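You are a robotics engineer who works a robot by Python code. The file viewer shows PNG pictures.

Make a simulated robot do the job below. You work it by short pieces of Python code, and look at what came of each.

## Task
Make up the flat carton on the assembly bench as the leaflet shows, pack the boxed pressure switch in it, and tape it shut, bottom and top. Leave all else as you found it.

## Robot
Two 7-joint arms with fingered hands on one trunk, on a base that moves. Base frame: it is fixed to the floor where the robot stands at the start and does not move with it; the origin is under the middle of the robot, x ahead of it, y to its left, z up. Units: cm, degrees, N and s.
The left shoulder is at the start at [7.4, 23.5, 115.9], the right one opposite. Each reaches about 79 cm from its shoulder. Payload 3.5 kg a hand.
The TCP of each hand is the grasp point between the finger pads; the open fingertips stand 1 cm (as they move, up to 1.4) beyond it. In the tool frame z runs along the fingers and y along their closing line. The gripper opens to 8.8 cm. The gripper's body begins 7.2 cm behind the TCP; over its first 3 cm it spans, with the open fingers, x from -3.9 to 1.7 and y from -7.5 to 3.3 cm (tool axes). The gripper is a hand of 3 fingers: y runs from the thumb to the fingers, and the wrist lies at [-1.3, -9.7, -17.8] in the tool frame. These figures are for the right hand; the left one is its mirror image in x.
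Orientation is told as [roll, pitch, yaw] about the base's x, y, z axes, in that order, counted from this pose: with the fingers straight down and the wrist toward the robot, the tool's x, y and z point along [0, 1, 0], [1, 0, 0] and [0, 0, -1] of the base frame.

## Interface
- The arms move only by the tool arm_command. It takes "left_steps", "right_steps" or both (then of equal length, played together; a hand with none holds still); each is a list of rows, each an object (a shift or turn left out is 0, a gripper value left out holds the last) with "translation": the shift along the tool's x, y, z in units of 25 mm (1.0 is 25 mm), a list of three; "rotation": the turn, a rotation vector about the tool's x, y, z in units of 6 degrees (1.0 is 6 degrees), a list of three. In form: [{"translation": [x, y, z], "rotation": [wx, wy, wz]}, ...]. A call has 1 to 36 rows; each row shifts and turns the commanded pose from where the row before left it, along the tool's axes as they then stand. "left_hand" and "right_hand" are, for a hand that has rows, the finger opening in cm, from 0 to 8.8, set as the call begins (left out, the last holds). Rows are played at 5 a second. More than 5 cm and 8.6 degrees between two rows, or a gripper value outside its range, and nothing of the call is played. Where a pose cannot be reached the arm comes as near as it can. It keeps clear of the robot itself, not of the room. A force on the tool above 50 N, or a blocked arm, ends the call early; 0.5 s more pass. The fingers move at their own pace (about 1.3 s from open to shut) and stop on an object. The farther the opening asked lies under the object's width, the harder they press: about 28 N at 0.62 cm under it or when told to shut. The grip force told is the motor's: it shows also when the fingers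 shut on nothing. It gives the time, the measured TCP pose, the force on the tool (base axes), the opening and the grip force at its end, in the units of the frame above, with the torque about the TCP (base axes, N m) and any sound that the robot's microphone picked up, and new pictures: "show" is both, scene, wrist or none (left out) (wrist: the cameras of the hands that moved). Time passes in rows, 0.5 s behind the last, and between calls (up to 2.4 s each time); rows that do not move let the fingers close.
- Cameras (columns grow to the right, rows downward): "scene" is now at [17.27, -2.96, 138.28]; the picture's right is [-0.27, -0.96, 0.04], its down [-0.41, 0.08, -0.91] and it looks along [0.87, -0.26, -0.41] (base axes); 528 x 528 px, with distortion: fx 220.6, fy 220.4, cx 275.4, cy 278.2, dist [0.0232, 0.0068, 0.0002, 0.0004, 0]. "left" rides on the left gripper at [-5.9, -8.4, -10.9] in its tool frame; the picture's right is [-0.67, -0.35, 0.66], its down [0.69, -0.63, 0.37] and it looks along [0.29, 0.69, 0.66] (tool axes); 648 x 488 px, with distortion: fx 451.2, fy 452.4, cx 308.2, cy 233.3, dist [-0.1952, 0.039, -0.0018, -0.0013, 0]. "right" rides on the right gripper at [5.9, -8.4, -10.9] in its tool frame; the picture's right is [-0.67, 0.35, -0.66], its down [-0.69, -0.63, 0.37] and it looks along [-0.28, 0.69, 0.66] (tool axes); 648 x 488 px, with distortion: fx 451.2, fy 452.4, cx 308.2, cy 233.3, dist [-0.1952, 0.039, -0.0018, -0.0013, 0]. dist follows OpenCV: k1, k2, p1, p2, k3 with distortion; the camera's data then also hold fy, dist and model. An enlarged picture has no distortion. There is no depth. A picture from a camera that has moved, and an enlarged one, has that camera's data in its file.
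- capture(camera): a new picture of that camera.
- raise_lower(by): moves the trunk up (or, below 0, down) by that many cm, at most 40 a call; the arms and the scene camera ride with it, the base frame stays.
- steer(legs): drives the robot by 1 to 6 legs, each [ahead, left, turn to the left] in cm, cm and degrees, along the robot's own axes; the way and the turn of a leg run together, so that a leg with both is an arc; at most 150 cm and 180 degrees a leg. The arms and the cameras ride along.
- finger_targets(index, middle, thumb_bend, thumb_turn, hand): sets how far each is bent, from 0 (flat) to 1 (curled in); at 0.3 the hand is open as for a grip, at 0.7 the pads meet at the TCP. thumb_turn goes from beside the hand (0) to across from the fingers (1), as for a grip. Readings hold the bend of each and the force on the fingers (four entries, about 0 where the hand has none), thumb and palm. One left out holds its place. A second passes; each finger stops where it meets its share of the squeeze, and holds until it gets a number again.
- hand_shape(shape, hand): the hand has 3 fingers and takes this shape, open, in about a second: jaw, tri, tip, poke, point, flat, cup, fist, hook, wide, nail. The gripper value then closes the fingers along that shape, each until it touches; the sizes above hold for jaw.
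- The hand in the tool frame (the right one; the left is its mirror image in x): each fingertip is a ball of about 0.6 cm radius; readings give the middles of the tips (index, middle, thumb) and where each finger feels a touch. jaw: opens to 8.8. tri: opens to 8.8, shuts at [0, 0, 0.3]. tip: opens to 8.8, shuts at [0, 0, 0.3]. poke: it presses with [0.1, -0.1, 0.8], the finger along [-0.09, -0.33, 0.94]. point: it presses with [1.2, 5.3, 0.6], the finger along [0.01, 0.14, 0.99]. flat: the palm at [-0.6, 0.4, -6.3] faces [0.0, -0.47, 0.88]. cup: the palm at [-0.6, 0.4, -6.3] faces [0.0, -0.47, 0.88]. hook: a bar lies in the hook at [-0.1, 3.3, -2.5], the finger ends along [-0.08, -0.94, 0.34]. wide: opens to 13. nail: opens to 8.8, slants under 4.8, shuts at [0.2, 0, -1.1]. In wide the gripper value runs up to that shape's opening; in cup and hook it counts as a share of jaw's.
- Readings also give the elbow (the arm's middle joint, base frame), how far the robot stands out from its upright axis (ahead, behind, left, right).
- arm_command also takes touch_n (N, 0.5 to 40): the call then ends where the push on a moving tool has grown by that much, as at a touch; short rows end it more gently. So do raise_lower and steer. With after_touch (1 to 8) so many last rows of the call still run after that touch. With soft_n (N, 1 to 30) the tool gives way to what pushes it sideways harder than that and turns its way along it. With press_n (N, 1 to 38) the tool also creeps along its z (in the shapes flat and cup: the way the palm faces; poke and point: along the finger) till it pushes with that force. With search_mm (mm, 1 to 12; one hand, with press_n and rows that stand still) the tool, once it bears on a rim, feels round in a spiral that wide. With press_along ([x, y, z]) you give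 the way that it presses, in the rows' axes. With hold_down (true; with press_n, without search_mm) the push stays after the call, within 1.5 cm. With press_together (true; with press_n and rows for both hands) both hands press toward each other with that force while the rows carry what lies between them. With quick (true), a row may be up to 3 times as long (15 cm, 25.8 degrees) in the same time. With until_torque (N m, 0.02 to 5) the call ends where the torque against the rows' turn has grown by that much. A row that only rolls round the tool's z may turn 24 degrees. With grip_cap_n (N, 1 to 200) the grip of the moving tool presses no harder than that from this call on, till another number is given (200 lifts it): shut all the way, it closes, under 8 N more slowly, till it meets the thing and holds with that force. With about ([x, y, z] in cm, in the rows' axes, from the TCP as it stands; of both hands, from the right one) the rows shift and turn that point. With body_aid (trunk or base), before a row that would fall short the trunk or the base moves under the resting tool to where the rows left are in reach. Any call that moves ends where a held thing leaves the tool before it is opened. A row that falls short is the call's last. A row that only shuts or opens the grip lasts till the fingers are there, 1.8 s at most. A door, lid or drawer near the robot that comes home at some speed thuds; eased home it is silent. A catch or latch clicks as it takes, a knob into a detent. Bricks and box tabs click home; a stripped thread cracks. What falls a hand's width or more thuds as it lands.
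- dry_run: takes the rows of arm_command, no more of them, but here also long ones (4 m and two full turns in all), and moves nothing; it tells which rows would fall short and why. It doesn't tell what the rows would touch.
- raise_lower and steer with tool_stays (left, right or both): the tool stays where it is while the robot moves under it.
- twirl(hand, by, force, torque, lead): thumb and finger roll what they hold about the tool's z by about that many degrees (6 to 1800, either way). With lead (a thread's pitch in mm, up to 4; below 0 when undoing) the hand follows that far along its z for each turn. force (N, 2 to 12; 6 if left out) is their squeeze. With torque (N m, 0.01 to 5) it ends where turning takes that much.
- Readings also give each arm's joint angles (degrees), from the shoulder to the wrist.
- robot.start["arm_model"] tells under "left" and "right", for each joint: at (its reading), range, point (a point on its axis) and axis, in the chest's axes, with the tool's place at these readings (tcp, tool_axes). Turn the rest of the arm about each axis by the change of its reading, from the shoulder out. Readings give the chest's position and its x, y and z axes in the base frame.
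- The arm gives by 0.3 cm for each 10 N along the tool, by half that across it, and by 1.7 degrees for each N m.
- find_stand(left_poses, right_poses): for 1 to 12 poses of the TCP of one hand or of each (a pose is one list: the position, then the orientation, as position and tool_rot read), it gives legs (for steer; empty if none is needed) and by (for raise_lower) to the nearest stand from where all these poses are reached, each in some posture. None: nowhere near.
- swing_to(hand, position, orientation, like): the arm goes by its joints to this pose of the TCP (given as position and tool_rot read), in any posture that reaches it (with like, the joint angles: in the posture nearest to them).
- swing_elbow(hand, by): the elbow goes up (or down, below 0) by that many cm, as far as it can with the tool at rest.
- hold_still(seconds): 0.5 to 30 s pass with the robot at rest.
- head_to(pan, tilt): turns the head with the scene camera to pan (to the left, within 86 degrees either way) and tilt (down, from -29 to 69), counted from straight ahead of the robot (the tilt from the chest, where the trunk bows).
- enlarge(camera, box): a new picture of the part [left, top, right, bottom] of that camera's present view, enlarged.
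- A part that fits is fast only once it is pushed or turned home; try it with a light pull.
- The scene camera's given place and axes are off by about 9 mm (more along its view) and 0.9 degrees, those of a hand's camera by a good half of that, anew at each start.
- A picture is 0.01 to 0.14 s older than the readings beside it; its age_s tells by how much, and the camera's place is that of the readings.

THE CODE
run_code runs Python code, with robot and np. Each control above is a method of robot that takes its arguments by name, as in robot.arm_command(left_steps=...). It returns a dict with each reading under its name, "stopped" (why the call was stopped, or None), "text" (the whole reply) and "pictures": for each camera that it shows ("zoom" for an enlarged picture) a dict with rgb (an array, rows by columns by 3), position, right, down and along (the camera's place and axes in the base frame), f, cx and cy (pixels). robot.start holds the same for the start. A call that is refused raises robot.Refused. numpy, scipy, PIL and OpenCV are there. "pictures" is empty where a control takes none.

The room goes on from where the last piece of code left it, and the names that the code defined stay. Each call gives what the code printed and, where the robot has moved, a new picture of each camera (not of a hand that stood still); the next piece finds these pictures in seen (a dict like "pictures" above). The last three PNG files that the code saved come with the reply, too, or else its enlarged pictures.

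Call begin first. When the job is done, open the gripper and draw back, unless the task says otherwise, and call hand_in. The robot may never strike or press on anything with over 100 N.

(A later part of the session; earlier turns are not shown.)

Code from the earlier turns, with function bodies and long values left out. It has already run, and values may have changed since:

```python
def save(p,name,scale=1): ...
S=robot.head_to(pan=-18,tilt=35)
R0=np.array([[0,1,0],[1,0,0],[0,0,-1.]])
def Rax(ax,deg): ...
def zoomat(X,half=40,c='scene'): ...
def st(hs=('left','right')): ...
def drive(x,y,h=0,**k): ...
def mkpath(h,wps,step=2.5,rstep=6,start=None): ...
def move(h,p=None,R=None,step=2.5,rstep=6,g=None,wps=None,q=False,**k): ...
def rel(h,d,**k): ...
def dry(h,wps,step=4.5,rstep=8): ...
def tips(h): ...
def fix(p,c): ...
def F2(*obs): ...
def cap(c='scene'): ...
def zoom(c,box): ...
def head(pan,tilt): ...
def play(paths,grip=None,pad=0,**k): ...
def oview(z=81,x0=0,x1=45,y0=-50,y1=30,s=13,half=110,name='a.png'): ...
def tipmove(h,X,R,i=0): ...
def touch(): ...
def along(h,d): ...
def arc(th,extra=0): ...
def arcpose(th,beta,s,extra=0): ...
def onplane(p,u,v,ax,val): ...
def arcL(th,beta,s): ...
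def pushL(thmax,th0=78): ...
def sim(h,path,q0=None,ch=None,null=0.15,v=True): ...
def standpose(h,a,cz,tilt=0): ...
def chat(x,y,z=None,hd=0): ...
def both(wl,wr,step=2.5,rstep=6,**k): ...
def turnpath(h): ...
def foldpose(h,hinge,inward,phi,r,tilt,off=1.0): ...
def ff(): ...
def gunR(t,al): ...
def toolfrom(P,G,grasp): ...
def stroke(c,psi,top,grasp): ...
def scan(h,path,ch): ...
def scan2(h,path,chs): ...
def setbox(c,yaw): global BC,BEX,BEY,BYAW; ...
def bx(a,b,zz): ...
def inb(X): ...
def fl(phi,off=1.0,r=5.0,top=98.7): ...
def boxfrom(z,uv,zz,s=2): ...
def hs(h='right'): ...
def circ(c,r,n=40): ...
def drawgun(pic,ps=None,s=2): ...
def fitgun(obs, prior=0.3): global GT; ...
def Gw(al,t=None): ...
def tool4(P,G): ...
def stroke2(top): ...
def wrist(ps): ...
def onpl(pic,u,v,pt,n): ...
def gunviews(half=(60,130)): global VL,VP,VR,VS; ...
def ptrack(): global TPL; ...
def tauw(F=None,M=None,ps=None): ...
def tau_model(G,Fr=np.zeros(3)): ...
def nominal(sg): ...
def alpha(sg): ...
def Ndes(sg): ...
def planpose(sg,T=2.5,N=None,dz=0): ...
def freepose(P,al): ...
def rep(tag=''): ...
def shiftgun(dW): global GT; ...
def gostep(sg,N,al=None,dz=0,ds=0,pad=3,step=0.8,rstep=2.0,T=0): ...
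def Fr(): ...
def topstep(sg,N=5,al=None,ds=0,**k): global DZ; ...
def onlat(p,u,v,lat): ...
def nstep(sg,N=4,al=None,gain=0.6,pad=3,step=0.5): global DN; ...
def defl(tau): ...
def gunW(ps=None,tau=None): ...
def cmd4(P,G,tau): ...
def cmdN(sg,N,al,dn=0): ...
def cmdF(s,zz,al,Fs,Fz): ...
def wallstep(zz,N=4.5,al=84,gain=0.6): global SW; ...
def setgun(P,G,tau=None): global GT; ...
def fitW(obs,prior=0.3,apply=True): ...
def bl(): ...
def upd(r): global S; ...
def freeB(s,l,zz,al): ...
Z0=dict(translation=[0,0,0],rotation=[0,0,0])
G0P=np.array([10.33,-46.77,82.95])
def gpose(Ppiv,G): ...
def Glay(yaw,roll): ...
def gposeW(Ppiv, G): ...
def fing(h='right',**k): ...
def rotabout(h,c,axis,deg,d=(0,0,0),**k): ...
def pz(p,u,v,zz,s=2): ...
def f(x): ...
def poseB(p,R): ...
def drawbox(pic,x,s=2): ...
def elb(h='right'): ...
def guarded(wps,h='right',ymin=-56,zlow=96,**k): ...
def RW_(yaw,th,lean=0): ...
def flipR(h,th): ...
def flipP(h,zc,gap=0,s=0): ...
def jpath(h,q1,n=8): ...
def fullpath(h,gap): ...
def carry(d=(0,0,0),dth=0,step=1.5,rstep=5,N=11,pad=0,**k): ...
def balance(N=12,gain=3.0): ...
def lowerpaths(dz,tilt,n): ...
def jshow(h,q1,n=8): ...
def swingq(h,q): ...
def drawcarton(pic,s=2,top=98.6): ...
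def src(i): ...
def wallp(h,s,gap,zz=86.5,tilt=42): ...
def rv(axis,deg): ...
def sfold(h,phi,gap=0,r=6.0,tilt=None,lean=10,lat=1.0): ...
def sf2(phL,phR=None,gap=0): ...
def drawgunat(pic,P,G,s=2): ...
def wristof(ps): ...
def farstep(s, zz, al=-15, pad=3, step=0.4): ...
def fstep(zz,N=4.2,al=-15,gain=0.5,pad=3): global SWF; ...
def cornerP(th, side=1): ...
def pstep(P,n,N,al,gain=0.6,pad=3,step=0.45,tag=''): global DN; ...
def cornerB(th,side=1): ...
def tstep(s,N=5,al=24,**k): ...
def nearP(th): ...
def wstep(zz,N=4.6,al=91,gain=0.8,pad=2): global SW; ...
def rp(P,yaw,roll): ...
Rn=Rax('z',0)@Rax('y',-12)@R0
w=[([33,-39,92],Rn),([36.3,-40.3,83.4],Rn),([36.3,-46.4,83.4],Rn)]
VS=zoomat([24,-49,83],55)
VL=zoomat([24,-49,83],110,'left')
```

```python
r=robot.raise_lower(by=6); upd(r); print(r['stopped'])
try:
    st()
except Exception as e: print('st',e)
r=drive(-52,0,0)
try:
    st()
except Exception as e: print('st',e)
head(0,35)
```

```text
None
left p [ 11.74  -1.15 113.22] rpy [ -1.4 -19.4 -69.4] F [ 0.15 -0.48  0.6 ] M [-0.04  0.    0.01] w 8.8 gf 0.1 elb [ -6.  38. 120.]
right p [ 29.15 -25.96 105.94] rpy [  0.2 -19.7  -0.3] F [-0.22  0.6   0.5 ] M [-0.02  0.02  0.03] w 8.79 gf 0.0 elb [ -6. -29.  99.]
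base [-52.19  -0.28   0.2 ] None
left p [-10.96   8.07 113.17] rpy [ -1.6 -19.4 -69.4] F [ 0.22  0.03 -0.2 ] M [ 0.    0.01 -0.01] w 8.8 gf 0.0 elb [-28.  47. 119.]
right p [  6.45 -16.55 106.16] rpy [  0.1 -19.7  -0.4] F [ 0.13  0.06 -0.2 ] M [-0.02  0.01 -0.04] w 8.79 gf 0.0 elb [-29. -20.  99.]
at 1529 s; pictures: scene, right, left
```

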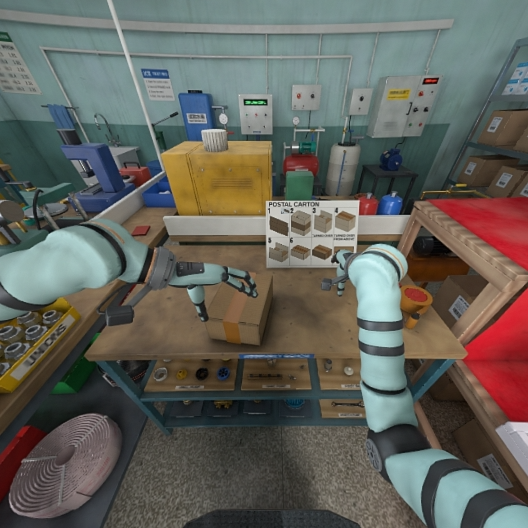

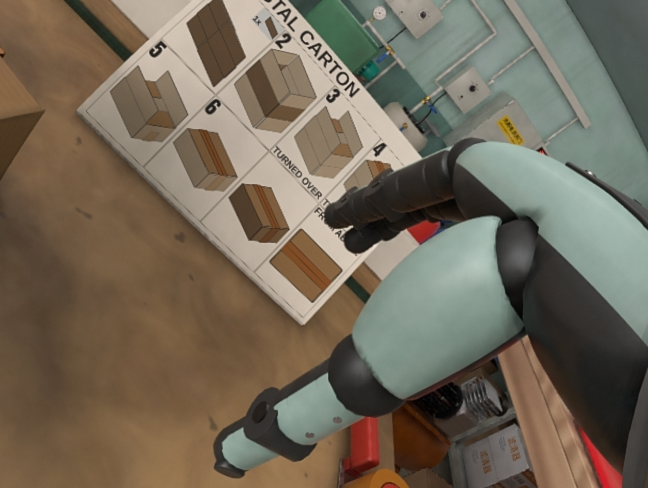

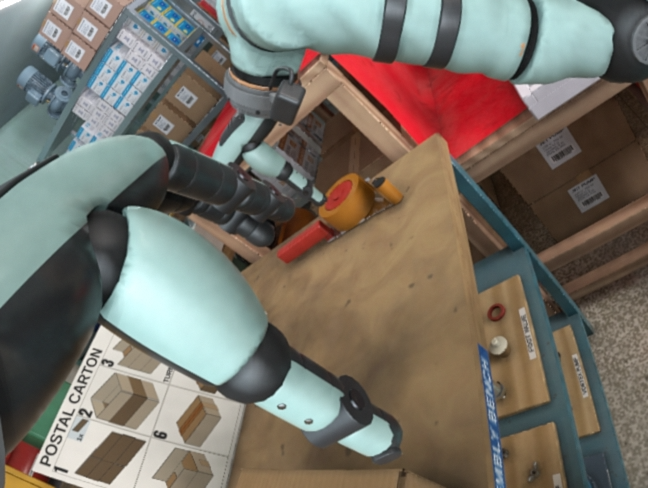

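```python
import inspect
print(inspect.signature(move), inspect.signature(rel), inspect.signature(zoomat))
r=robot.raise_lower(by=5); upd(r); print(r['stopped'])
r=drive(-58,8,0)
head(0,35)
z=robot.enlarge(camera='scene',box=[200,190,380,370])
from PIL import Image
Image.fromarray(z['pictures']['zoom']['rgb']).save('/tmp/last1.png')
```

```text
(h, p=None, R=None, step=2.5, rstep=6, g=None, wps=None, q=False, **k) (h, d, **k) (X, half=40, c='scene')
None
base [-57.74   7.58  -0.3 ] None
at 1533 s; pictures: scene, right, left, last1.png
```

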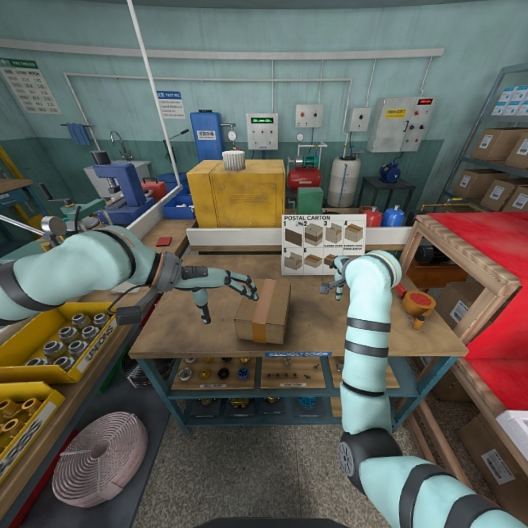

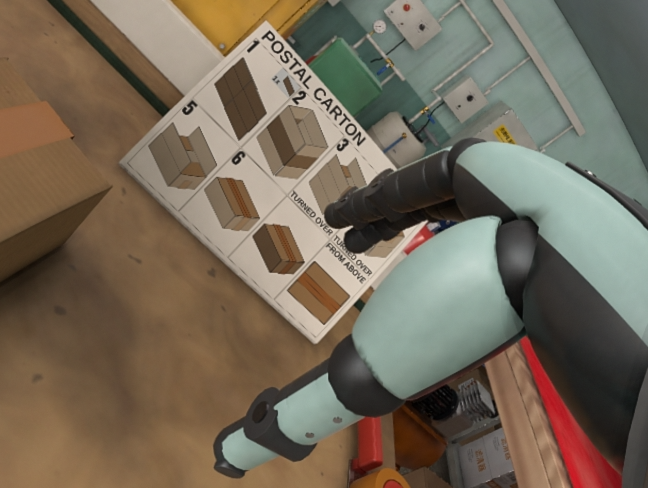

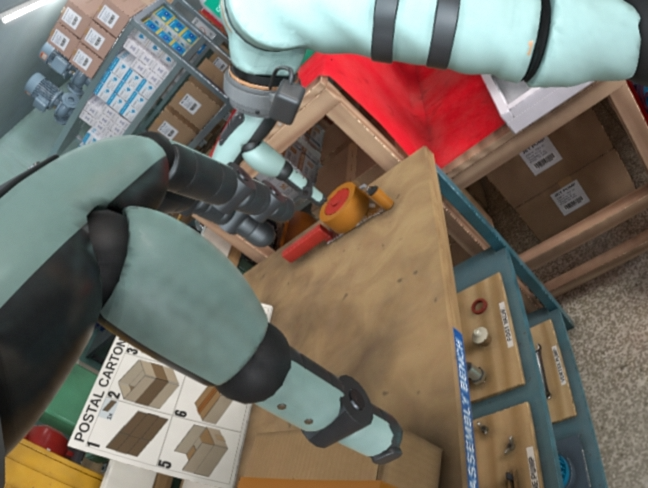

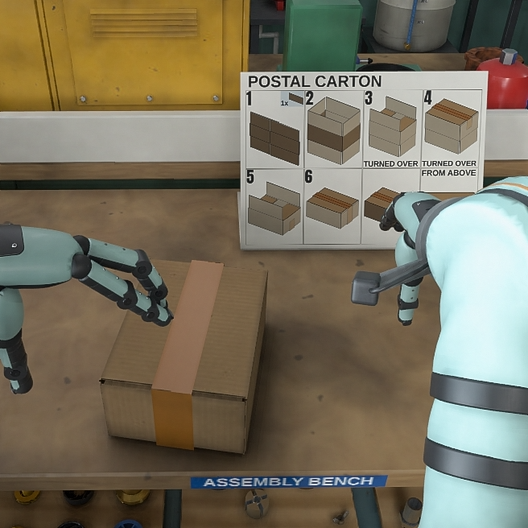

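Request:
hand_in()

```text
Handed in.
```

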